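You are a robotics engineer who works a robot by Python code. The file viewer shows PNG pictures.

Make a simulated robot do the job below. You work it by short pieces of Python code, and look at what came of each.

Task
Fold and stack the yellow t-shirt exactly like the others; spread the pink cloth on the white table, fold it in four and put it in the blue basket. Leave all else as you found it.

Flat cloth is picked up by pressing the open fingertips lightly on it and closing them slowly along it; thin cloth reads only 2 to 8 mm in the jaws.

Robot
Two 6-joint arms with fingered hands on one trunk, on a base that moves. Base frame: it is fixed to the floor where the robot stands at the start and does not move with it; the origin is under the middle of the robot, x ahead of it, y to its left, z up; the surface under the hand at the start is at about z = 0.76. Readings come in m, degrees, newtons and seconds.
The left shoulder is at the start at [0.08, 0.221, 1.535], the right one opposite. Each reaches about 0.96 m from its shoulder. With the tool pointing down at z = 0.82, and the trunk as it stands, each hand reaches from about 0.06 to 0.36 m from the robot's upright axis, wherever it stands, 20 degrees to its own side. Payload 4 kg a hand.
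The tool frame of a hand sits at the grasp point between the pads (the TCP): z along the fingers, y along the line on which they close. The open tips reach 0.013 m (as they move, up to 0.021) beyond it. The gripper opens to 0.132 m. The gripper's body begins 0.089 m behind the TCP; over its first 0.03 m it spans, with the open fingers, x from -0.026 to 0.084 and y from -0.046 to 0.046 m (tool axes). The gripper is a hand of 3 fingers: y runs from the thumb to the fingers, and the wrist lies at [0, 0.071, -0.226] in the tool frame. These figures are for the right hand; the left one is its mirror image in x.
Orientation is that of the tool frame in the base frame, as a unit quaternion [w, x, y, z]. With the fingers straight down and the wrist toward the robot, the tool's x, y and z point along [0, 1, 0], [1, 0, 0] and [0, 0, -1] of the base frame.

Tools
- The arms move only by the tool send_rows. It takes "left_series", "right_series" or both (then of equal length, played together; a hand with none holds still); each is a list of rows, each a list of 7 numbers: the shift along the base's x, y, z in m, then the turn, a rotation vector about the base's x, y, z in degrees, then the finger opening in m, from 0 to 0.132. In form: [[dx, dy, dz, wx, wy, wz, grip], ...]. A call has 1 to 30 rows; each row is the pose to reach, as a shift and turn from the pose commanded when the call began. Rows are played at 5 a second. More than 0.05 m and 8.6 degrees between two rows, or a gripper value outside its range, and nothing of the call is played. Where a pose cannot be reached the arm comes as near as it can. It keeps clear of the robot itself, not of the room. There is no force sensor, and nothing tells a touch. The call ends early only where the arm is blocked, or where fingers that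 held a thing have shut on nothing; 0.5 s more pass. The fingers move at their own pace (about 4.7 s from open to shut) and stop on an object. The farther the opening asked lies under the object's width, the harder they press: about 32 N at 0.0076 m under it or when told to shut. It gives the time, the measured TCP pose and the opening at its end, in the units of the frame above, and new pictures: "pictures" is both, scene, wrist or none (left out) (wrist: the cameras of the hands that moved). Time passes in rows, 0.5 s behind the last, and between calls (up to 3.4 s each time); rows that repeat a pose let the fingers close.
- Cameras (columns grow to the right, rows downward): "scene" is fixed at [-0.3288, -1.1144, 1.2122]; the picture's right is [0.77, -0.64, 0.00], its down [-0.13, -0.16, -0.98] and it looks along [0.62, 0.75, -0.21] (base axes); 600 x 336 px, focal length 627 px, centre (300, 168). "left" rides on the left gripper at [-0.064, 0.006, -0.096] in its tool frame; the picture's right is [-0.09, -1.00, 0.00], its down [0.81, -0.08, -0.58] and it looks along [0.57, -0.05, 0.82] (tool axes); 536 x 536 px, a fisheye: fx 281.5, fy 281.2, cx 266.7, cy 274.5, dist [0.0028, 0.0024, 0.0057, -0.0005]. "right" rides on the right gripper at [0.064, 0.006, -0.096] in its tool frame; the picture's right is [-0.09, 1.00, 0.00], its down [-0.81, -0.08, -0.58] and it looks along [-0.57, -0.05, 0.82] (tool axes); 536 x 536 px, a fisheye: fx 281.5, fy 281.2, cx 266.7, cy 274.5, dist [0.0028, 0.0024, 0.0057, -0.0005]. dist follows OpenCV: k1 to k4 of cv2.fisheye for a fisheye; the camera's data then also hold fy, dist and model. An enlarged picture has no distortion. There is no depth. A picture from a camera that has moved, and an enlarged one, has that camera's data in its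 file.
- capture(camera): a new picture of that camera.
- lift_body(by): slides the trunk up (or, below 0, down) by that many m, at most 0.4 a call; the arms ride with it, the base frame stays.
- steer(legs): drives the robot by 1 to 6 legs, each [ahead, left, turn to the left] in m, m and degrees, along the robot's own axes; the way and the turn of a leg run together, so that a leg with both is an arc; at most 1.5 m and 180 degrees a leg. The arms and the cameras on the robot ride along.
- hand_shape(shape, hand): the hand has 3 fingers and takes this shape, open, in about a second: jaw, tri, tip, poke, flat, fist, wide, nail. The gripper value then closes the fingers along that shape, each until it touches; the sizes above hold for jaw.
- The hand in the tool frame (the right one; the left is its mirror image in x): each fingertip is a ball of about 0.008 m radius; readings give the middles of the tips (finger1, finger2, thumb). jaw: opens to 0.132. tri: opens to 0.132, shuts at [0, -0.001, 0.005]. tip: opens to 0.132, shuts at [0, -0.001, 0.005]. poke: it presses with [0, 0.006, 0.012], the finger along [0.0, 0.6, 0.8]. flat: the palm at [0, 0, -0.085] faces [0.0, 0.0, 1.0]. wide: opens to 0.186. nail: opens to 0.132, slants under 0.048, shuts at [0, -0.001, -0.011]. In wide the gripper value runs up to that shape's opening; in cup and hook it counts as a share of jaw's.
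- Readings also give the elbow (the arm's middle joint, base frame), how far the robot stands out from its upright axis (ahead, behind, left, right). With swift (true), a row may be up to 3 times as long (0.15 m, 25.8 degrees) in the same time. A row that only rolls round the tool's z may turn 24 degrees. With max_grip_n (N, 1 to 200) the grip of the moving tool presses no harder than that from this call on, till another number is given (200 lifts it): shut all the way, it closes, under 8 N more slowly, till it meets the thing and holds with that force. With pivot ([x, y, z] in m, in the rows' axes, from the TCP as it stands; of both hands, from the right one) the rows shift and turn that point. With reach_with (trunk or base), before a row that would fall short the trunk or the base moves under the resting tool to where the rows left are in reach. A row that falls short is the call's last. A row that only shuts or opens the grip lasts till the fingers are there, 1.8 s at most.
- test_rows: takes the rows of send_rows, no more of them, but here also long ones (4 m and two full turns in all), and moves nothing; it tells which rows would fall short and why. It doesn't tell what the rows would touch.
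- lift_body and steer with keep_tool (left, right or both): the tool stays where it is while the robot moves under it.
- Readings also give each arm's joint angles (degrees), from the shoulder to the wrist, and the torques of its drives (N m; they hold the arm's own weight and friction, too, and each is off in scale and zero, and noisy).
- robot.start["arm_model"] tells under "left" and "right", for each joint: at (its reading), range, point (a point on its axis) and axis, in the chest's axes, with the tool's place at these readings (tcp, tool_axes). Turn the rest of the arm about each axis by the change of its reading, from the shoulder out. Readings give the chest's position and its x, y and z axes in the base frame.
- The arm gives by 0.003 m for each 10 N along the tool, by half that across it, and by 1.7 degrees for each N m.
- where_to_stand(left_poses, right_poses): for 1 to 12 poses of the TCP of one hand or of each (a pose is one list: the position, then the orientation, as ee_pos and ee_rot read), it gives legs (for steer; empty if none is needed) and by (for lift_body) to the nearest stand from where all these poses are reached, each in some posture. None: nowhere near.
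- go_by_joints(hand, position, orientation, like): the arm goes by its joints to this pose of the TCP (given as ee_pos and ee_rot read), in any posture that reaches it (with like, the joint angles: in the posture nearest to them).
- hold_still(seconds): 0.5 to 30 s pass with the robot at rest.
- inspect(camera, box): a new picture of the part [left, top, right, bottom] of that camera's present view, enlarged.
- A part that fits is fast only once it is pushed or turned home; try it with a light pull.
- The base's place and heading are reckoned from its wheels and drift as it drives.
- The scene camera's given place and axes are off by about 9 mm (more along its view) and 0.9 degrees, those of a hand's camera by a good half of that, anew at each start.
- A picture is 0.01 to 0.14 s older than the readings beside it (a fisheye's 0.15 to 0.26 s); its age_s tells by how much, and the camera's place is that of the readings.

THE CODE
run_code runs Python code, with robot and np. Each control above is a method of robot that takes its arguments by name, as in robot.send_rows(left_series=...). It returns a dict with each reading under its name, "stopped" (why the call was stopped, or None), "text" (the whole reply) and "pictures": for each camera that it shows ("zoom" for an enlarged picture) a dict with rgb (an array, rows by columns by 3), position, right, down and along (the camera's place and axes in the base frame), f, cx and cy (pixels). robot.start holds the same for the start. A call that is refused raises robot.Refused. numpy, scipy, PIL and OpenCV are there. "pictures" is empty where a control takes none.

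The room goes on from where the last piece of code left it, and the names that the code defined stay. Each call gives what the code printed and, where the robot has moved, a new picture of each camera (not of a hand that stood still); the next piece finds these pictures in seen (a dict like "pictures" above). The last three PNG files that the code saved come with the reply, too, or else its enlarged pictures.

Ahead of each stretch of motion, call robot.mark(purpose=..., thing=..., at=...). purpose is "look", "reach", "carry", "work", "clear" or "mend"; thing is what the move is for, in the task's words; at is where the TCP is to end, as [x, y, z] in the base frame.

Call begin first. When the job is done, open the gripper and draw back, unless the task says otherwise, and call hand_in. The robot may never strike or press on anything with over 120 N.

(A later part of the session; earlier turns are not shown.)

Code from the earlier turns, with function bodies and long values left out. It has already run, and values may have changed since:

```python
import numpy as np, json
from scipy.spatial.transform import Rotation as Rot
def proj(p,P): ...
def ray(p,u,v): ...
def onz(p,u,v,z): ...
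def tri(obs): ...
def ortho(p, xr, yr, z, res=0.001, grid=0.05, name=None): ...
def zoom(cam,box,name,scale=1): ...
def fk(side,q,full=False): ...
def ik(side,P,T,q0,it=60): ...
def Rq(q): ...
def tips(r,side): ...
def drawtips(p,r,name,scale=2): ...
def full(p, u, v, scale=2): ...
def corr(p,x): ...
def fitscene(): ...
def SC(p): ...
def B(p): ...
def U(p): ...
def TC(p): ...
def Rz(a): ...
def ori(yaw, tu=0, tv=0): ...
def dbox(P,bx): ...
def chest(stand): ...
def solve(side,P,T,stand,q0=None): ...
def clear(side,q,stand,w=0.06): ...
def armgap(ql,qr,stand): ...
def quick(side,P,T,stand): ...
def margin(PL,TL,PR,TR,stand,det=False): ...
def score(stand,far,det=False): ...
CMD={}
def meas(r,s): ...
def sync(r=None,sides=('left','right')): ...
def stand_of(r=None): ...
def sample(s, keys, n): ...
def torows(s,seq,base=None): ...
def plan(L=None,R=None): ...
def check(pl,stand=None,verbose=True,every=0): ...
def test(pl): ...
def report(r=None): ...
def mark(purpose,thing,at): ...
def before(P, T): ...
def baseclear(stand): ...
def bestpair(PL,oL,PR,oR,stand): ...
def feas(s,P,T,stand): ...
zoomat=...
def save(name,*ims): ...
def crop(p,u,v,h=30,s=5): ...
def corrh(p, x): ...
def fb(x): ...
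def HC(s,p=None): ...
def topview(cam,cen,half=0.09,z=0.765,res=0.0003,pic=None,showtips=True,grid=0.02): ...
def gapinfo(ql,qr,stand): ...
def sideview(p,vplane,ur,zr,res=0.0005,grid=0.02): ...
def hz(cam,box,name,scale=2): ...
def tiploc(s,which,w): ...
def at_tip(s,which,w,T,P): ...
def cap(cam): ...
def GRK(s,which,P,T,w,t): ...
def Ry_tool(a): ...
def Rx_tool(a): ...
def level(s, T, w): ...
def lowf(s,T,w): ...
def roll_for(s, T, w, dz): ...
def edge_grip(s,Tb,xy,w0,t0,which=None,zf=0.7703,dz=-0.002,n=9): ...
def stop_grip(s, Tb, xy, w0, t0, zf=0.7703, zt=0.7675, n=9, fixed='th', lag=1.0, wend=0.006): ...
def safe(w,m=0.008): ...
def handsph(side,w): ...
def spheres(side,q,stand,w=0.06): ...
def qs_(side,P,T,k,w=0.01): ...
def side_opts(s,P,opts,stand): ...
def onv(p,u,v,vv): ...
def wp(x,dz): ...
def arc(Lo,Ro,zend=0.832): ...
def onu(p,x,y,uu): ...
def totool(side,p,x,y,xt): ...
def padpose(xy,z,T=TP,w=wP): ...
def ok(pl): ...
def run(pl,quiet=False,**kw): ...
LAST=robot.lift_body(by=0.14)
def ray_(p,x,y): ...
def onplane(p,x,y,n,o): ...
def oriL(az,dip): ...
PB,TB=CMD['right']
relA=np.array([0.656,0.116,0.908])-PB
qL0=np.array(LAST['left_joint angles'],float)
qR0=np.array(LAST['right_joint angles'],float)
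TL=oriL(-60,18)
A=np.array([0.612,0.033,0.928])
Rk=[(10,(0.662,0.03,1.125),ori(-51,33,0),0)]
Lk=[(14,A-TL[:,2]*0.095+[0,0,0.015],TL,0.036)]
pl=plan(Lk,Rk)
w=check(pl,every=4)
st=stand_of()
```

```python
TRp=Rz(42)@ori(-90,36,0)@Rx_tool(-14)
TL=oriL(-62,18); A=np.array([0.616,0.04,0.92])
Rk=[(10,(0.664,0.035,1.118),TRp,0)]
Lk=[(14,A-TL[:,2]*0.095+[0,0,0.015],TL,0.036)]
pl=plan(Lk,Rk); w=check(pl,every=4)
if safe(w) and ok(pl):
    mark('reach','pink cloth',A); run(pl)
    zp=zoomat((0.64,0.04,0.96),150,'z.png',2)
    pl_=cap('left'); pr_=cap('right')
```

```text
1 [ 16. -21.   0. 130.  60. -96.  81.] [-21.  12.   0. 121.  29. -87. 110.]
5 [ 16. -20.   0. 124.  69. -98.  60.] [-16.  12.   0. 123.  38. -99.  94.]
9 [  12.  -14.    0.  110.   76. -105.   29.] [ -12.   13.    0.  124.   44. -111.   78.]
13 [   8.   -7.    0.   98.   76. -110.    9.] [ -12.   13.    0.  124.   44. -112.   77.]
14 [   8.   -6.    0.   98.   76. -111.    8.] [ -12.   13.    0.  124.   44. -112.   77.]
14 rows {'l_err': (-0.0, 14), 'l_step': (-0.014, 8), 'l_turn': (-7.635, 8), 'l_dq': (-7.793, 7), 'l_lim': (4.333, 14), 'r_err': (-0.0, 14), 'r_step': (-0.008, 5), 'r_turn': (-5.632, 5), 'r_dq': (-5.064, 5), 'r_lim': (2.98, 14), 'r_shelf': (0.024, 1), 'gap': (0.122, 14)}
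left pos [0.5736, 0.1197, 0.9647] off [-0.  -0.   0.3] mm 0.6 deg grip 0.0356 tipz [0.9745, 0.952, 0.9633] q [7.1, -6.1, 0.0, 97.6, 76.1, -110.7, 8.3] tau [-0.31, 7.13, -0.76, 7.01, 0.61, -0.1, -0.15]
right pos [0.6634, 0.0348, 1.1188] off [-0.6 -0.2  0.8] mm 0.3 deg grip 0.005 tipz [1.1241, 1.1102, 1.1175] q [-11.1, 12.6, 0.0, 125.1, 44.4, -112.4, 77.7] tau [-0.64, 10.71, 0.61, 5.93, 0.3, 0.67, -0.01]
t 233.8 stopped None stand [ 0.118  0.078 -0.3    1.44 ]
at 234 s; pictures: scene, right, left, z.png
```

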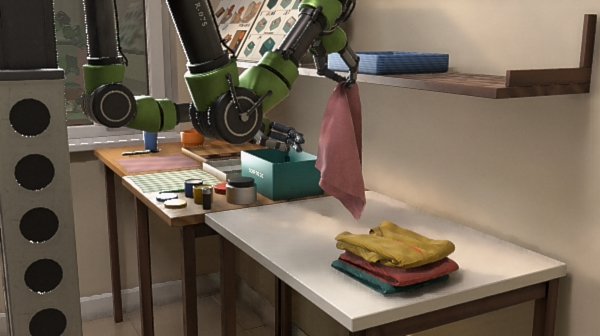

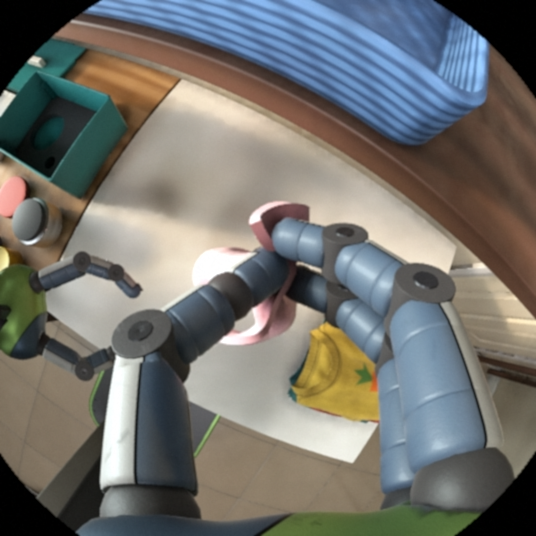

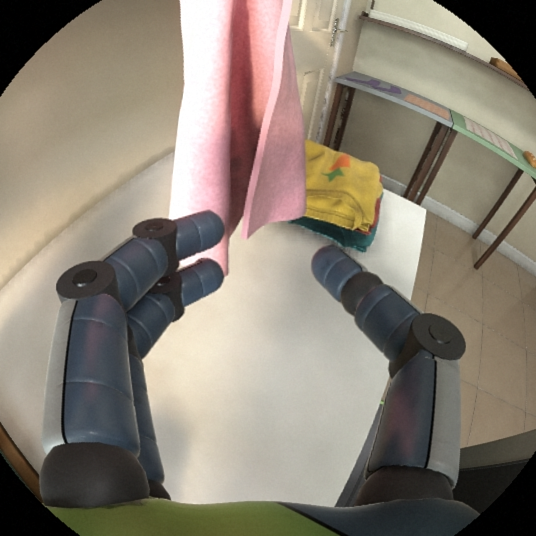

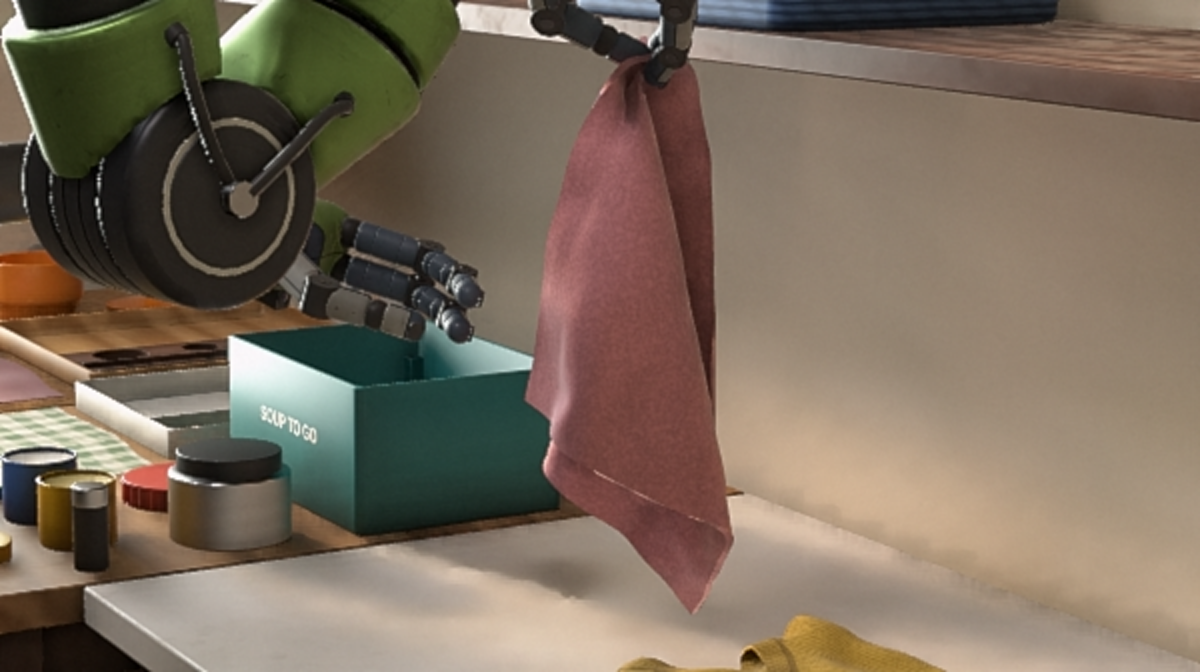

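```python
a=hz('left',[160,100,330,270],'a.png',scale=2)
pl2=HC('left',pl_); pr2=HC('right',pr_)
print('A',tri([(pl2,245,238),(zp,526/2,401/2)]))
print('near fold',tri([(pl2,304,216),(zp,552/2,425/2)]))
b=hz('right',[185,230,315,360],'b.png',scale=2)
for z in (0.86,0.9,0.94): print(z,[onz(pr2,x,y,z).round(3).tolist() for x,y in[(193,272),(198,256),(215,248),(245,250),(222,342),(245,345),(290,325)]])
```

```text
A (array([0.611, 0.073, 0.919]), [0.00017729288233171998, 0.0001772928823315931])
near fold (array([0.593, 0.019, 0.915]), [0.00432884398120142, 0.004328843981201443])
0.86 [[0.641, 0.099, 0.86], [0.663, 0.104, 0.86], [0.683, 0.09, 0.86], [0.7, 0.054, 0.86], [0.579, 0.021, 0.86], [0.59, -0.007, 0.86], [0.642, -0.048, 0.86]]
0.9 [[0.642, 0.094, 0.9], [0.661, 0.098, 0.9], [0.679, 0.085, 0.9], [0.695, 0.053, 0.9], [0.586, 0.025, 0.9], [0.596, -0.001, 0.9], [0.642, -0.038, 0.9]]
0.94 [[0.643, 0.089, 0.94], [0.659, 0.092, 0.94], [0.675, 0.081, 0.94], [0.689, 0.053, 0.94], [0.593, 0.028, 0.94], [0.602, 0.005, 0.94], [0.643, -0.027, 0.94]]
at 234 s; pictures: a.png, b.png
```

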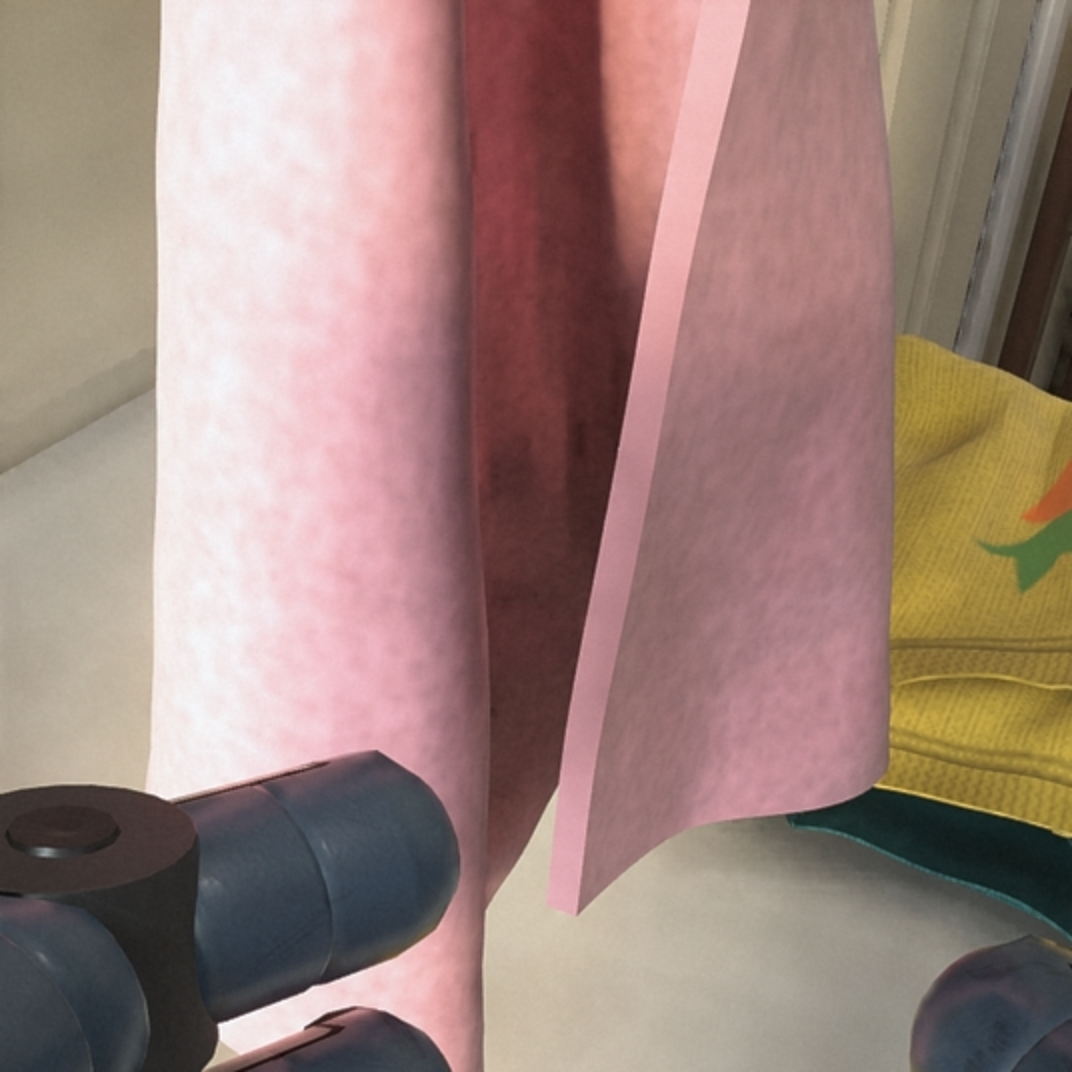

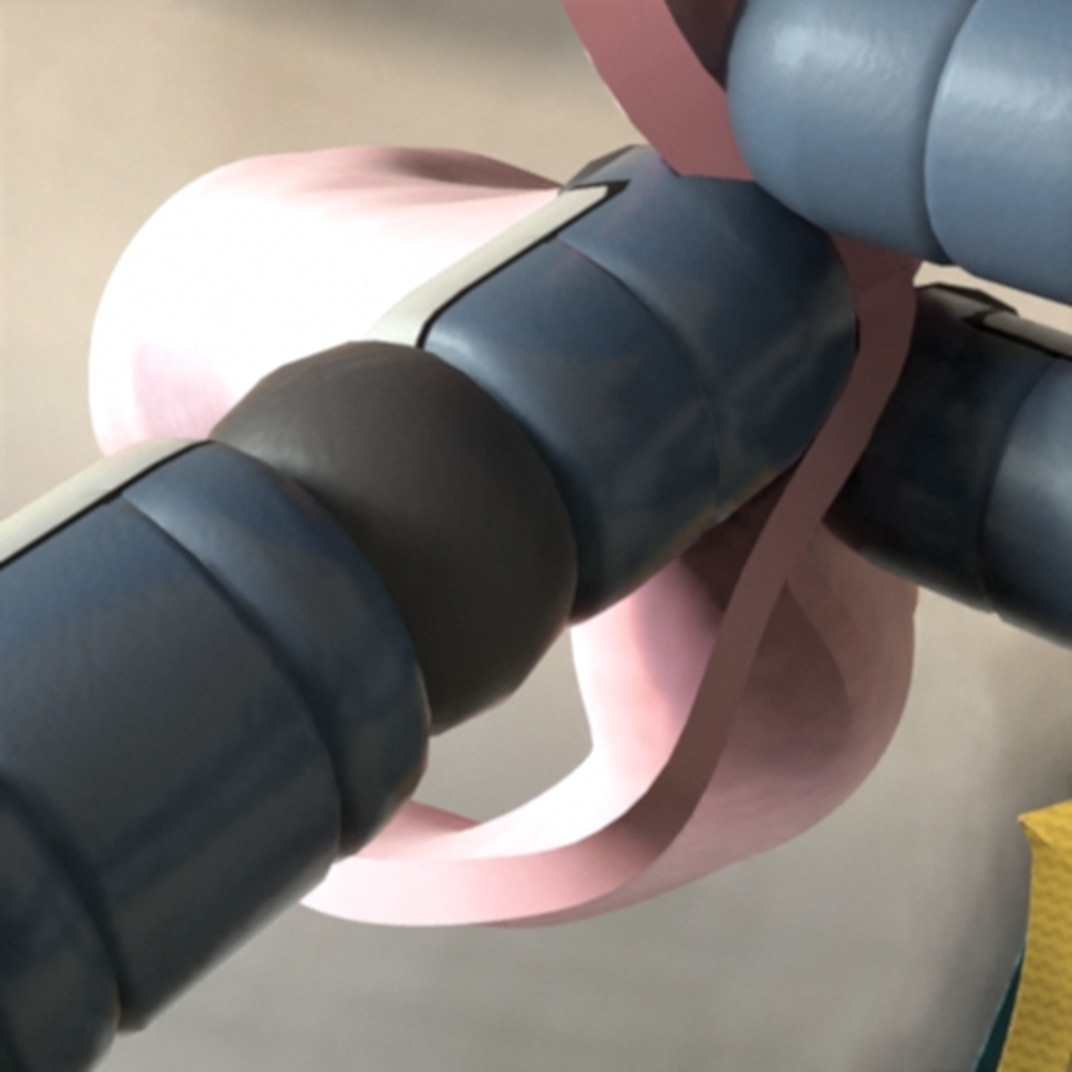

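```python
ns=np.cross(ray(zp,526/2,401/2),ray(zp,538/2,320/2)); ns/=np.linalg.norm(ns)
for xy in [(575,880),(587,720),(615,520),(650,330)]: print('edge',onplane(a,xy[0]/2,xy[1]/2,ns,zp['position']).round(3))
for xy in [(578,913),(640,862),(700,822),(830,805),(888,780)]: print('bottom',[onz(a,xy[0]/2,xy[1]/2,z).round(3).tolist() for z in(0.918,0.912)])
for xy in [(487,800),(485,600),(475,400)]:
    d=ray(a,xy[0]/2,xy[1]/2); print('pleat sil',[(a['position']+d*t).round(3).tolist() for t in(0.19,0.21,0.23)])
print('cam',a['position'].round(3))
```

```text
edge [0.611 0.072 0.922]
edge [0.613 0.068 0.945]
edge [0.613 0.063 0.968]
edge [0.613 0.059 0.986]
bottom [[0.61, 0.073, 0.918], [0.613, 0.067, 0.912]]
bottom [[0.608, 0.06, 0.918], [0.611, 0.054, 0.912]]
bottom [[0.605, 0.048, 0.918], [0.608, 0.042, 0.912]]
bottom [[0.592, 0.034, 0.918], [0.594, 0.028, 0.912]]
bottom [[0.587, 0.025, 0.918], [0.589, 0.017, 0.912]]
pleat sil [[0.626, 0.07, 0.927], [0.634, 0.058, 0.914], [0.643, 0.045, 0.9]]
pleat sil [[0.634, 0.058, 0.946], [0.643, 0.044, 0.935], [0.653, 0.031, 0.924]]
pleat sil [[0.641, 0.049, 0.965], [0.651, 0.034, 0.956], [0.662, 0.02, 0.947]]
cam [0.545 0.187 1.053]
at 234 s; pictures: none, as the robot has not moved
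```

```python
TL=oriL(-70,17); wA=0.028
k1=at_tip('left','f',wA,TL,(0.624,0.090,0.950)); k2=at_tip('left','f',wA,TL,(0.6235,0.047,0.944)); k3=at_tip('left','f',0.005,TL,(0.620,0.046,0.944))
print(k1.round(3),k2.round(3),k3.round(3),(k2+TL@tiploc('left','th',wA)).round(3))
Lk=[(5,k1,TL,wA),(10,k2,TL,wA),(16,k3,TL,0.0),(18,k3,TL,0.0)]
pl=plan(Lk,None); w=check(pl,every=4)
if safe(w) and ok(pl):
    mark('reach','pink cloth',k3); run(pl)
    zp=zoomat((0.63,0.05,0.96),110,'z.png',2)
```

```text
[0.602 0.087 0.951] [0.601 0.044 0.945] [0.608 0.047 0.945] [0.581 0.033 0.944]
1 [   7.   -6.    0.   96.   76. -111.    8.] [ -12.   13.    0.  124.   44. -112.   77.]
5 [   3.    3.    0.   85.   75. -112.    3.] [ -12.   13.    0.  124.   44. -112.   77.]
9 [  -3.    3.    0.   84.   76. -107.    4.] [ -12.   13.    0.  124.   44. -112.   77.]
13 [  -3.    3.    0.   83.   75. -106.    4.] [ -12.   13.    0.  124.   44. -112.   77.]
17 [  -3.    4.    0.   83.   75. -107.    4.] [ -12.   13.    0.  124.   44. -112.   77.]
18 [  -3.    4.    0.   83.   75. -107.    4.] [ -12.   13.    0.  124.   44. -112.   77.]
18 rows {'l_err': (-0.0, 18), 'l_step': (-0.012, 3), 'l_turn': (-2.386, 3), 'l_dq': (-3.617, 3), 'l_lim': (2.082, 4), 'gap': (0.068, 15)}
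left pos [0.608, 0.0471, 0.9463] off [-0.5  0.2  0.8] mm 0.4 deg grip 0.0 tipz [0.9553, 0.9333, 0.9446] q [-3.7, 4.1, 0.0, 82.9, 75.6, -106.6, 3.8] tau [0.08, 9.92, -0.71, 7.0, 0.66, -0.07, -0.11]
right pos [0.6633, 0.0347, 1.1188] off [-0.7 -0.3  0.8] mm 0.3 deg grip 0.005 tipz [1.1241, 1.1102, 1.1175] q [-11.1, 12.6, 0.0, 125.2, 44.4, -112.4, 77.7] tau [-0.65, 11.03, 0.53, 6.08, 0.29, 0.69, 0.0]
t 239.5 stopped None stand [ 0.118  0.078 -0.3    1.44 ]
at 240 s; pictures: scene, left, z.png
```

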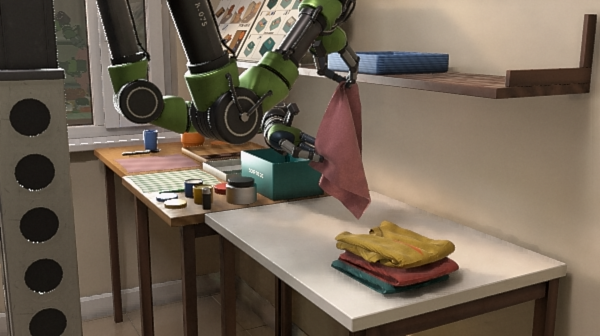

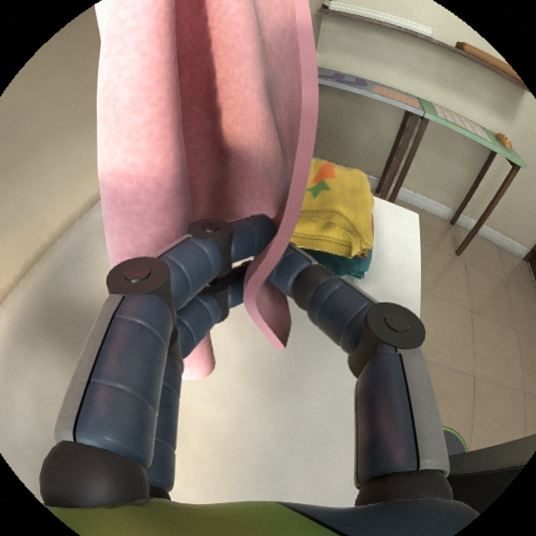

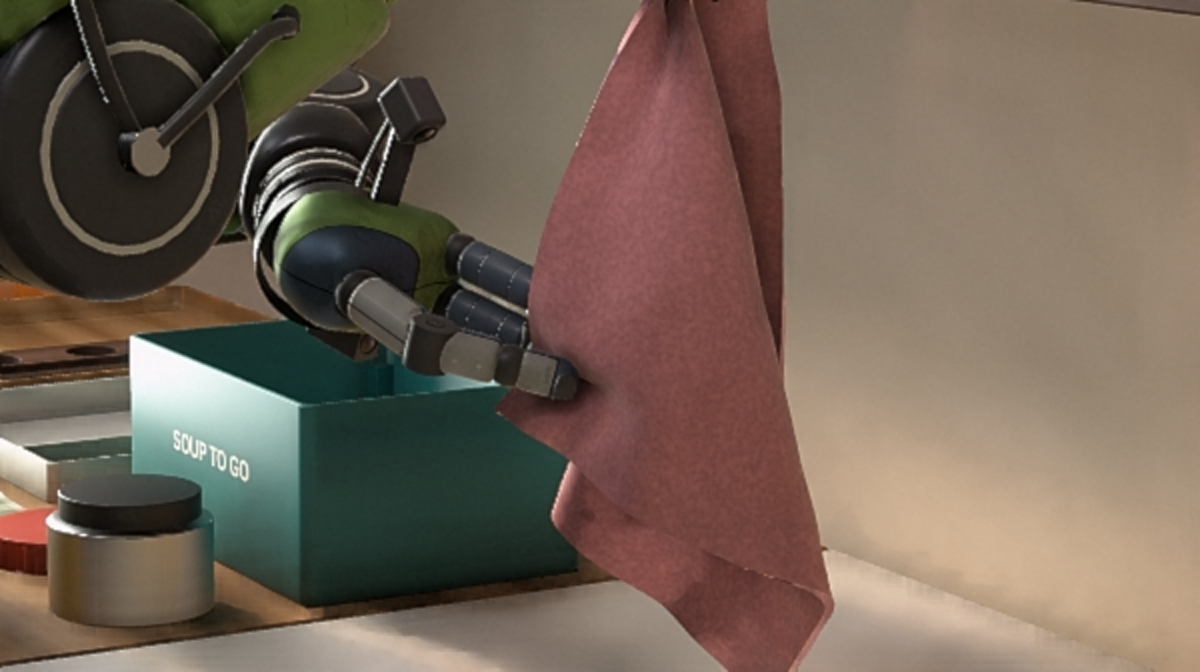

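```python
qL0=np.array(LAST['left_joint angles'],float); qR0=np.array(LAST['right_joint angles'],float)
qLn=np.array([0,-10,0,125,50,-95,100.]); qRn=np.array([-15,12,0,120,35,-90,105.])
for zt in (1.44,1.52):
  st=list(stand_of()); st[3]=zt; st=tuple(st)
  for tu in (5,15):
    for v,z,ln in ((0.03,1.03,0),(0.03,1.03,-15),(0.12,0.93,-15),(0.24,0.785,-40)):
        q,e=solve('left',np.array([0.50,v,z]),ori(90,tu,ln),st,qLn); print(zt,'L',tu,v,z,ln,round(e,3),q.round(0),clear('left',q,st,0.03)['jar'])
  for tu in (15,25):
    for v,z,ln in ((0.03,1.03,0),(0.12,0.93,0),(0.24,0.785,0),(0.24,0.785,-25)):
        q,e=solve('right',np.array([0.685,v,z]),ori(-90,tu,ln),st,qRn); c=clear('right',q,st,0.03); print(zt,'R',tu,v,z,ln,round(e,3),q.round(0),c['shelf'],c['box'])
```

```text
1.44 L 5 0.03 1.03 0 0.0 [-35.   3.   0. 127.  30. -99. 136.] 0.321
1.44 L 5 0.03 1.03 -15 0.0 [-26.  -4.   0. 129.  45. -89. 129.] 0.334
1.44 L 5 0.12 0.93 -15 0.0 [-10. -14.   0. 120.  53. -88. 106.] 0.225
1.44 L 5 0.24 0.785 -40 0.0 [  27.   -4.    0.   74.   72. -108.   60.] 0.035
1.44 L 15 0.03 1.03 0 0.0 [-39.  -3.   0. 131.  22. -91. 132.] 0.336
1.44 L 15 0.03 1.03 -15 0.0 [-30.  -9.   0. 133.  39. -81. 123.] 0.349
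1.44 L 15 0.12 0.93 -15 0.0 [-12. -20.   0. 124.  51. -79.  98.] 0.225
1.44 L 15 0.24 0.785 -40 0.0 [  29.   -8.    0.   77.   73. -106.   51.] 0.048
1.44 R 15 0.03 1.03 0 0.0 [-14.  15.   0. 108.  36. -97. 111.] -0.008 0.328
1.44 R 15 0.12 0.93 0 0.0 [-24.  15.   0.  92.  31. -77. 110.] 0.046 0.205
1.44 R 15 0.24 0.785 0 0.0 [-36.  28.   0.  46.  35. -45. 102.] 0.108 0.066
1.44 R 15 0.24 0.785 -25 0.013 [-44.  52.   0.   4.   3. -36. 127.] 0.105 0.039
1.44 R 25 0.03 1.03 0 0.0 [-15.  10.   0. 114.  33. -89. 105.] 0.01 0.328
1.44 R 25 0.12 0.93 0 0.0 [-26.   9.   0.  97.  28. -69. 106.] 0.047 0.203
1.44 R 25 0.24 0.785 0 0.0 [-39.  23.   0.  53.  30. -37. 101.] 0.144 0.066
1.44 R 25 0.24 0.785 -25 0.0 [-47.  42.   0.  20.  -8. -36. 134.] 0.141 0.032
1.52 L 5 0.03 1.03 0 0.0 [-35.  -3.   0. 118.  29. -87. 129.] 0.361
1.52 L 5 0.03 1.03 -15 0.0 [-26.  -9.   0. 119.  46. -79. 119.] 0.355
1.52 L 5 0.12 0.93 -15 0.0 [-10. -15.   0. 108.  54. -80.  95.] 0.225
1.52 L 5 0.24 0.785 -40 0.0 [  27.    5.    0.   47.   67. -102.   43.] 0.035
1.52 L 15 0.03 1.03 0 0.0 [-39.  -8.   0. 122.  23. -78. 126.] 0.361
1.52 L 15 0.03 1.03 -15 0.0 [-30. -14.   0. 123.  42. -69. 114.] 0.355
1.52 L 15 0.12 0.93 -15 0.0 [-12. -20.   0. 111.  54. -71.  87.] 0.225
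1.52 L 15 0.24 0.785 -40 0.0 [  29.    1.    0.   51.   69. -101.   34.] 0.048
1.52 R 15 0.03 1.03 0 0.0 [-14.  11.   0. 100.  35. -87. 104.] -0.008 0.328
1.52 R 15 0.12 0.93 0 0.0 [-25.  14.   0.  79.  34. -66. 102.] 0.046 0.205
1.52 R 15 0.24 0.785 0 0.029 [-36.  44.   0.   2.  63. -24.  68.] 0.109 0.085
1.52 R 15 0.24 0.785 -25 0.06 [-44.  48.   0.   2.   3. -29. 126.] 0.112 0.072
1.52 R 25 0.03 1.03 0 0.0 [-15.   5.   0. 105.  33. -78.  98.] 0.01 0.328
1.52 R 25 0.12 0.93 0 0.0 [-26.   9.   0.  84.  31. -57.  98.] 0.047 0.203
1.52 R 25 0.24 0.785 0 0.012 [-39.  40.   0.   6.  79. -17.  48.] 0.144 0.073
1.52 R 25 0.24 0.785 -25 0.048 [-47.  45.   0.   4.  -7. -22. 133.] 0.146 0.064
at 240 s; pictures: none, as the robot has not moved
```

```python
from scipy.spatial.transform import Slerp
def mix(T0,T1,f): return Slerp([0,1],Rot.from_matrix([T0,T1]))(f).as_matrix()
TL0=CMD['left'][1]; TR0=CMD['right'][1]; TL1=ori(90,9,-4); TR1=ori(-90,27,0)
PRm=np.array([0.671,0.028,1.085]); PR1=np.array([0.678,0.02,1.035])
Lk=[(9,PRm+[-0.133,0.012,-0.122],mix(TL0,TL1,0.5),0),(19,PR1+[-0.184,0,0],TL1,0)]
Rk=[(9,PRm,mix(TR0,TR1,0.55),0),(19,PR1,TR1,0)]
pl=plan(Lk,Rk); w=check(pl,every=3)
print([round(float(np.linalg.norm(a_[0]-b_[0])),3) for a_,b_ in zip(pl['left'],pl['right'])])
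if safe(w) and ok(pl):
    mark('work','pink cloth',PR1+[-0.092,0,0]); run(pl)
    zp=zoomat((0.59,0.02,0.93),150,'z.png',2)
```

```text
1 [  -3.    3.    0.   84.   76. -106.    5.] [ -12.   13.    0.  124.   44. -112.   78.]
4 [ -6.  -4.   0.  96.  75. -99.  22.] [ -12.   12.    0.  124.   42. -108.   82.]
7 [-12. -11.   0. 111.  68. -88.  47.] [ -13.   11.    0.  123.   40. -103.   89.]
10 [-19. -14.   0. 120.  58. -81.  71.] [-13.  10.   0. 121.  38. -99.  94.]
13 [-28. -11.   0. 127.  44. -81. 101.] [-14.   9.   0. 120.  35. -95.  99.]
16 [-34.  -4.   0. 130.  33. -88. 125.] [-14.   8.   0. 118.  34. -91. 102.]
19 [-36.  -1.   0. 130.  29. -93. 135.] [-14.   7.   0. 117.  33. -89. 104.]
19 rows {'l_err': (-0.0, 19), 'l_step': (-0.012, 13), 'l_turn': (-6.642, 6), 'l_dq': (-10.095, 13), 'l_lim': (9.02, 1), 'r_err': (-0.0, 19), 'r_step': (-0.007, 12), 'r_turn': (-3.071, 6), 'r_dq': (-2.291, 6), 'r_lim': (3.259, 1), 'r_shelf': (0.023, 19), 'gap': (-0.004, 17)}
[0.181, 0.18, 0.18, 0.179, 0.179, 0.179, 0.18, 0.181, 0.181, 0.18, 0.178, 0.176, 0.174, 0.175, 0.176, 0.178, 0.181, 0.183, 0.184]
NOT RUN ['gap']
at 240 s; pictures: none, as the robot has not moved
```

```python
TL1=ori(90,11,-14); TR1=ori(-90,26,7)
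Lk=[(9,PRm+[-0.133,0.012,-0.122],mix(TL0,TL1,0.5),0),(18,PR1+[-0.184,0,0],TL1,0)]
Rk=[(9,PRm,mix(TR0,TR1,0.55),0),(18,PR1,TR1,0)]
pl=plan(Lk,Rk); w=check(pl)
if safe(w) and ok(pl):
    mark('work','pink cloth',PR1+[-0.092,0,0]); run(pl)
    zp=zoomat((0.59,0.02,0.93),150,'z.png',2)
```

```text
18 rows {'l_err': (-0.0, 18), 'l_step': (-0.013, 13), 'l_turn': (-6.221, 6), 'l_dq': (-10.751, 13), 'l_lim': (8.931, 1), 'r_err': (-0.0, 18), 'r_step': (-0.008, 13), 'r_turn': (-3.134, 6), 'r_dq': (-2.233, 6), 'r_lim': (3.255, 1), 'r_shelf': (0.02, 18), 'gap': (0.02, 17)}
left pos [0.4938, 0.0197, 1.0357] off [-0.2 -0.3  0.7] mm 0.2 deg grip 0.0 tipz [1.032, 1.0262, 1.0334] q [-31.8, -5.8, 0.0, 131.8, 38.4, -84.3, 128.6] tau [-0.17, 7.21, -1.04, 7.19, 0.13, 0.58, 0.04]
right pos [0.678, 0.0194, 1.0359] off [ 0.  -0.6  0.9] mm 0.2 deg grip 0.005 tipz [1.037, 1.0252, 1.0361] q [-9.6, 6.6, 0.0, 116.9, 41.7, -88.2, 102.1] tau [-1.16, 10.59, 0.55, 6.89, 0.28, 0.79, 0.1]
t 243.6 stopped None stand [ 0.118  0.078 -0.3    1.44 ]
at 244 s; pictures: scene, right, left, z.png
```

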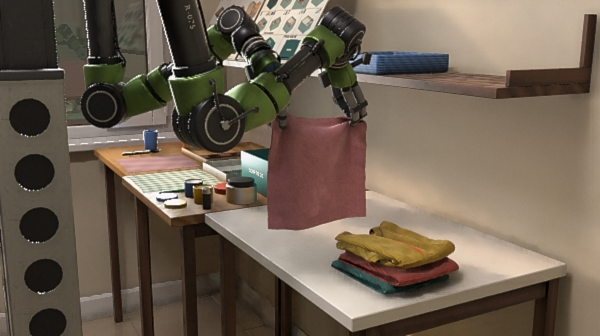

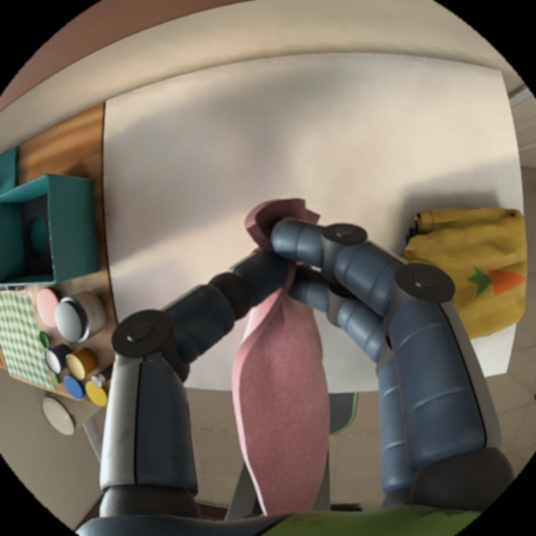

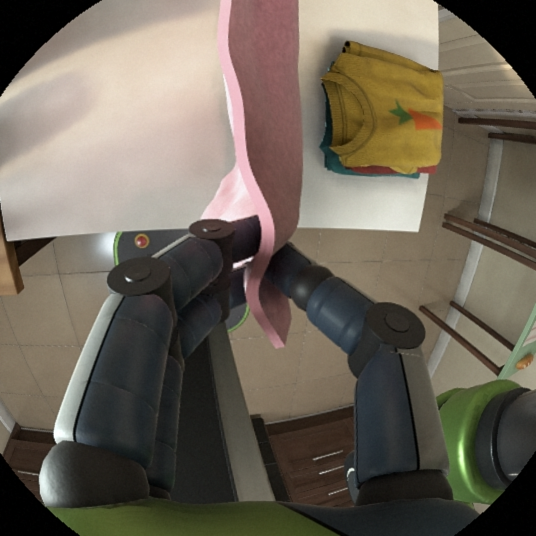

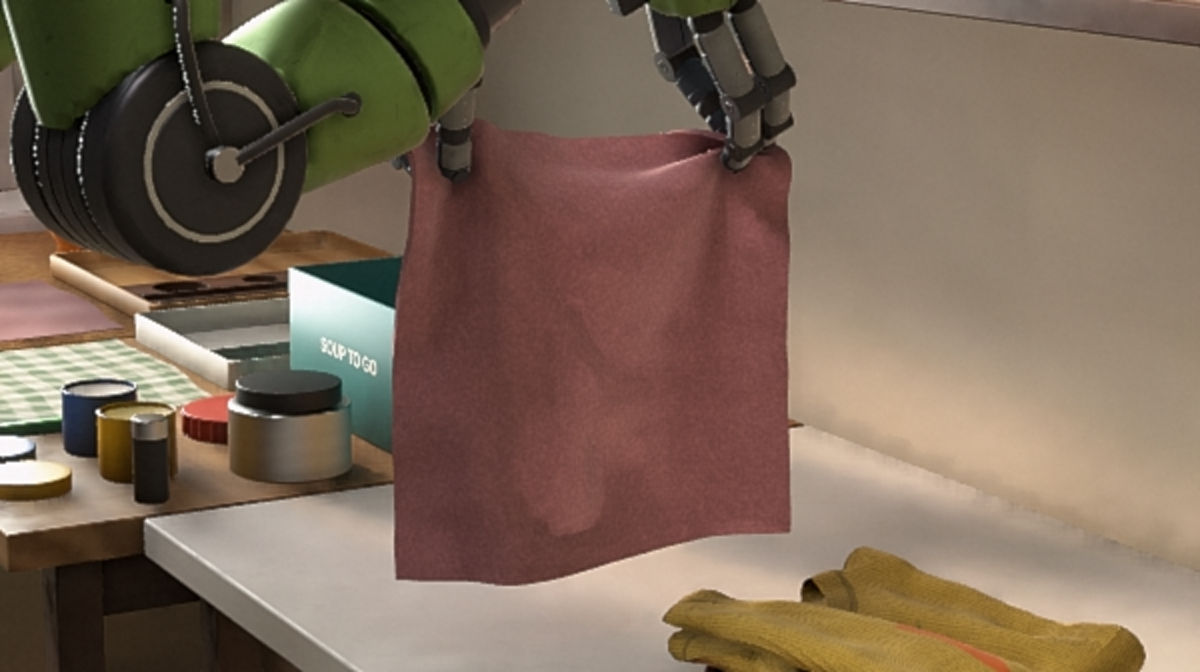

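```python
a=hz('left',[170,100,330,280],'a.png',scale=2)
for v in (0.0,0.02,0.05,0.08):
    print(v,[onv(zp,x/2,y/2,v).round(3).tolist() for x,y in[(397,578),(510,585),(720,535),(790,531),(790,155),(415,150)]])
for xy in [(202,218),(237,168),(299,215),(297,100)]: print(xy,[onz(HC('left',seen['left']),*xy,z).round(3).tolist() for z in(0.81,0.85,0.95)])
```

```text
0.0 [[0.454, 0.0, 0.815], [0.522, 0.0, 0.801], [0.659, 0.0, 0.81], [0.708, 0.0, 0.806], [0.701, 0.0, 1.027], [0.466, 0.0, 1.045]]
0.02 [[0.463, 0.02, 0.808], [0.533, 0.02, 0.793], [0.672, 0.02, 0.803], [0.722, 0.02, 0.798], [0.715, 0.02, 1.023], [0.476, 0.02, 1.042]]
0.05 [[0.478, 0.05, 0.797], [0.549, 0.05, 0.782], [0.692, 0.05, 0.792], [0.743, 0.05, 0.787], [0.735, 0.05, 1.018], [0.49, 0.05, 1.037]]
0.08 [[0.492, 0.08, 0.787], [0.566, 0.08, 0.771], [0.712, 0.08, 0.781], [0.764, 0.08, 0.776], [0.756, 0.08, 1.013], [0.505, 0.08, 1.032]]
(202, 218) [[0.462, 0.037, 0.81], [0.472, 0.039, 0.85], [0.494, 0.043, 0.95]]
(237, 168) [[0.522, -0.002, 0.81], [0.524, 0.005, 0.85], [0.528, 0.02, 0.95]]
(299, 215) [[0.467, -0.084, 0.81], [0.476, -0.067, 0.85], [0.497, -0.027, 0.95]]
(297, 100) [[0.611, -0.068, 0.81], [0.602, -0.053, 0.85], [0.579, -0.018, 0.95]]
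at 244 s; pictures: a.png
```

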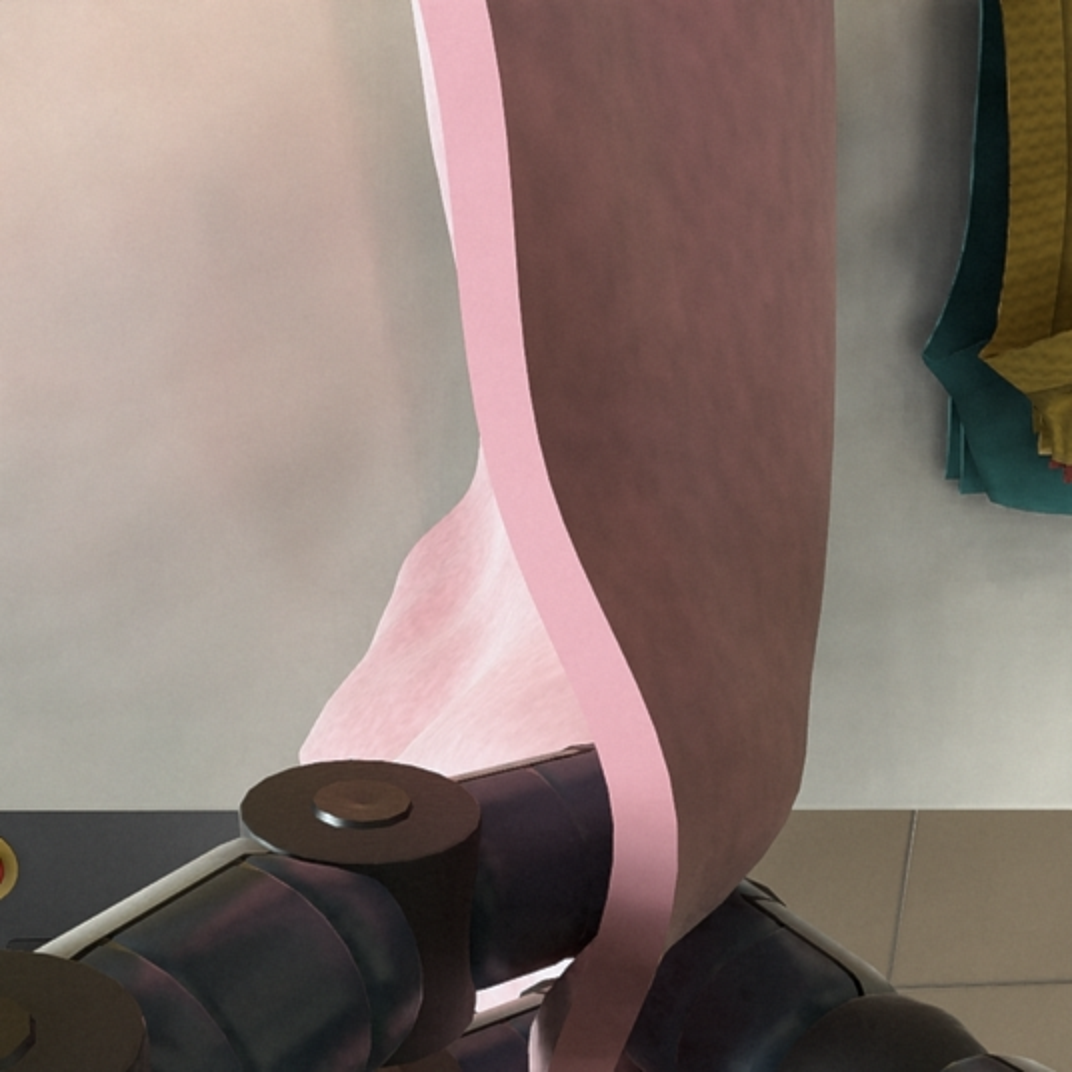

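```python
path=[(3,0.014,1.008,0.0),(6,0.04,0.985,0.1),(9,0.085,0.95,0.3),(12,0.14,0.895,0.55),(15,0.197,0.836,0.8),(18,0.230,0.798,0.95),(21,0.238,0.785,1.0)]
TL2=ori(90,9,-35); TR2=ori(-90,20,-14)
Lk=[(t,(0.494,v,z),mix(TL1,TL2,f),0) for t,v,z,f in path]; Rk=[(t,(0.680,v,z-0.003*f),mix(TR1,TR2,f),0) for t,v,z,f in path]
pl=plan(Lk,Rk); w=check(pl,every=4)
if safe(w) and ok(pl):
    mark('work','pink cloth',(0.587,0.238,0.785)); run(pl)
    zp=zoomat((0.59,0.13,0.79),100,'z.png',2)
```

```text
1 [-31.  -7.   0. 131.  39. -84. 128.] [-10.   6.   0. 115.  42. -87. 101.]
5 [-29. -10.   0. 128.  42. -79. 122.] [-12.   5.   0. 111.  40. -82.  99.]
9 [-15. -17.   0. 124.  55. -80. 104.] [-22.   7.   0. 102.  31. -74. 104.]
13 [  6. -18.   0. 109.  68. -90.  81.] [-33.  14.   0.  82.  20. -62. 111.]
17 [  22.  -12.    0.   89.   70. -102.   64.] [-41.  26.   0.  54.  13. -49. 117.]
21 [  26.   -9.    0.   82.   69. -105.   59.] [-43.  32.   0.  41.  12. -42. 119.]
21 rows {'l_err': (-0.0, 21), 'l_step': (-0.029, 14), 'l_turn': (-1.852, 14), 'l_dq': (-6.198, 11), 'l_lim': (10.385, 21), 'l_jar': (0.055, 21), 'r_err': (-0.0, 21), 'r_step': (-0.029, 14), 'r_turn': (-1.908, 14), 'r_dq': (-7.239, 14), 'r_lim': (27.62, 1), 'r_shelf': (0.012, 3), 'r_box': (0.052, 21), 'r_jar': (0.079, 21), 'gap': (0.02, 1)}
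left pos [0.4938, 0.2388, 0.7858] off [-0.2  0.8  0.8] mm 0.5 deg grip 0.0 tipz [0.7811, 0.776, 0.7861] q [25.3, -9.4, 0.0, 82.3, 69.9, -104.3, 58.6] tau [0.2, 4.72, -0.95, 6.26, 0.6, -0.34, 0.0]
right pos [0.6792, 0.2376, 0.7828] off [-0.8 -0.4  0.8] mm 0.1 deg grip 0.0033 tipz [0.7849, 0.7761, 0.7807] q [-42.1, 30.3, 0.0, 43.9, 11.5, -43.8, 118.7] tau [-0.24, 16.6, 0.6, 7.1, -0.04, 0.46, 0.04]
t 249.8 stopped None stand [ 0.118  0.078 -0.3    1.44 ]
at 250 s; pictures: scene, right, left, z.png
```

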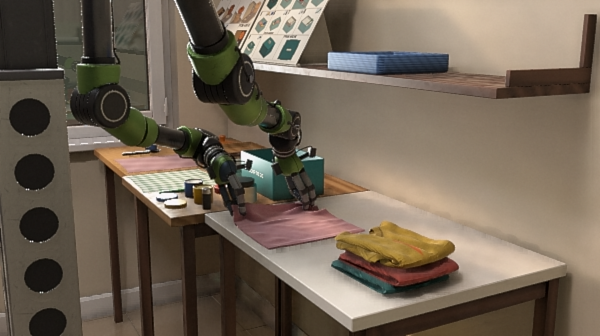

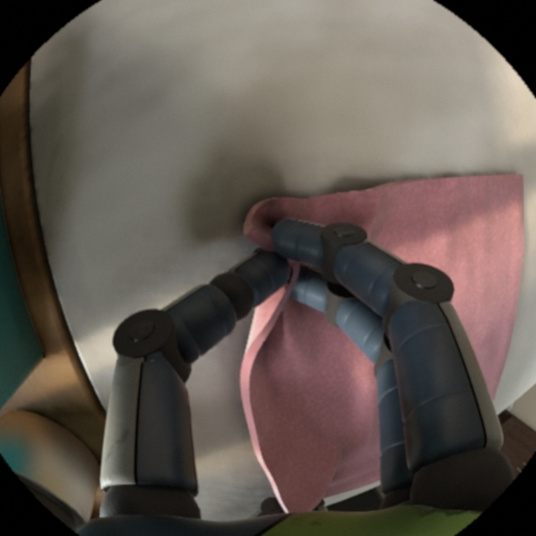

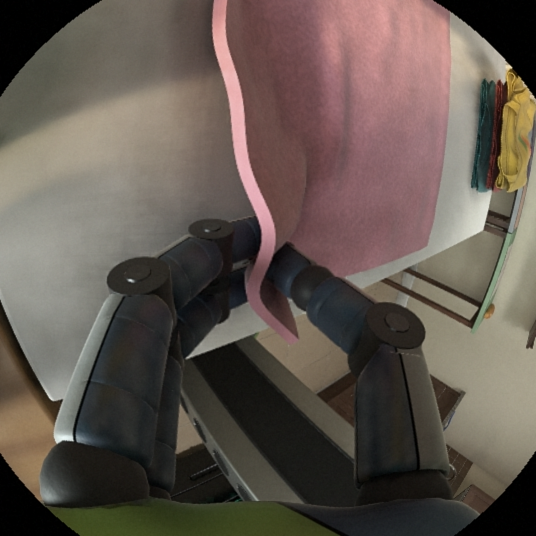

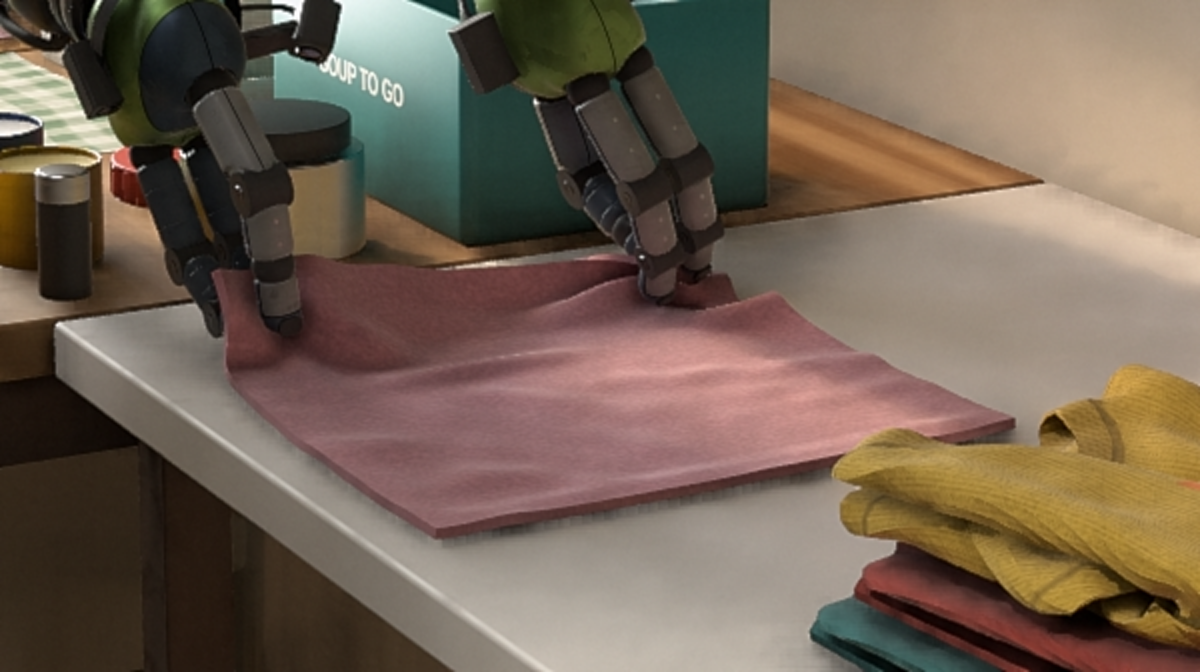

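```python
wo=0.022
TL3=ori(90,9,-10); TR3=ori(-90,20,4)
def K(s,which,t,P,T,w): return (t,at_tip(s,which,w,T,P),T,w)
Lk=[(2,CMD['left'][0]+[0,0.003,0],mix(TL2,TL3,0.15),0.012),K('left','th',7,(0.494,0.232,0.783),TL3,wo),K('left','th',12,(0.492,0.262,0.780),TL3,wo),K('left','th',14,(0.492,0.268,0.79),TL3,wo),K('left','th',19,(0.494,0.255,0.85),TL3,0.035)]
Rk=[(2,CMD['right'][0]+[0,0.003,0],mix(TR2,TR3,0.15),0.012),K('right','f2',7,(0.671,0.228,0.776),TR3,wo),K('right','f2',12,(0.675,0.256,0.776),TR3,wo),K('right','f2',14,(0.675,0.260,0.787),TR3,wo),K('right','f2',19,(0.672,0.24,0.845),TR3,0.035)]
pl=plan(Lk,Rk); w=check(pl,every=4)
print([ (k[1].round(3).tolist()) for k in Lk],[ (k[1].round(3).tolist()) for k in Rk])
if safe(w) and ok(pl):
    mark('work','pink cloth',(0.587,0.27,0.85)); run(pl)
    zp=zoomat((0.59,0.13,0.79),100,'z.png',2)
    pl_=cap('left'); pr_=cap('right')
    save('t.png',topview('left',(0.59,0.14),half=(0.16,0.17),z=0.764,res=0.0005,pic=pl_,showtips=False),topview('right',(0.59,0.14),half=(0.16,0.17),z=0.764,res=0.0005,pic=pr_,showtips=False))
```

```text
1 [  26.  -10.    0.   83.   68. -104.   59.] [-42.  31.   0.  41.  13. -42. 118.]
5 [ 17. -15.   0.  96.  56. -93.  67.] [-39.  25.   0.  50.  31. -41. 103.]
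9 [ 16. -16.   0.  98.  50. -91.  68.] [-38.  25.   0.  49.  39. -39.  97.]
13 [ 21. -15.   0.  98.  49. -95.  65.] [-40.  29.   0.  45.  39. -37.  98.]
17 [  20.  -16.    0.  107.   50. -100.   72.] [-39.  24.   0.  61.  32. -46. 107.]
19 [  20.  -16.    0.  110.   51. -101.   74.] [-39.  23.   0.  66.  31. -50. 109.]
19 rows {'l_err': (-0.0, 19), 'l_step': (-0.016, 17), 'l_turn': (-5.692, 5), 'l_dq': (-4.437, 5), 'l_lim': (11.023, 1), 'l_jar': (0.042, 14), 'r_err': (-0.0, 19), 'r_step': (-0.016, 17), 'r_turn': (-4.082, 5), 'r_dq': (-6.437, 5), 'r_lim': (39.197, 1), 'r_box': (0.033, 14), 'r_jar': (0.058, 14), 'gap': (0.021, 1)}
[[0.494, 0.241, 0.785], [0.494, 0.252, 0.783], [0.492, 0.282, 0.78], [0.492, 0.288, 0.79], [0.494, 0.282, 0.849]] [[0.68, 0.241, 0.782], [0.68, 0.246, 0.786], [0.684, 0.274, 0.786], [0.684, 0.278, 0.797], [0.681, 0.265, 0.856]]
left pos [0.4935, 0.2826, 0.8497] off [-0.3  0.8  0.4] mm 0.3 deg grip 0.035 tipz [0.8423, 0.8383, 0.8511] q [19.2, -16.3, 0.0, 110.5, 50.9, -101.0, 74.7] tau [0.52, 4.06, -0.76, 7.44, 0.51, -0.09, -0.01]
right pos [0.6808, 0.2642, 0.8559] off [-0.4 -0.8  0.4] mm 0.1 deg grip 0.0337 tipz [0.8534, 0.8447, 0.8539] q [-38.1, 21.8, 0.0, 67.3, 30.5, -50.3, 109.1] tau [-0.7, 15.08, 0.69, 7.64, 0.08, 0.54, 0.11]
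t 253.9 stopped None stand [ 0.118  0.078 -0.3    1.44 ]
at 254 s; pictures: scene, right, left, z.png, t.png
```

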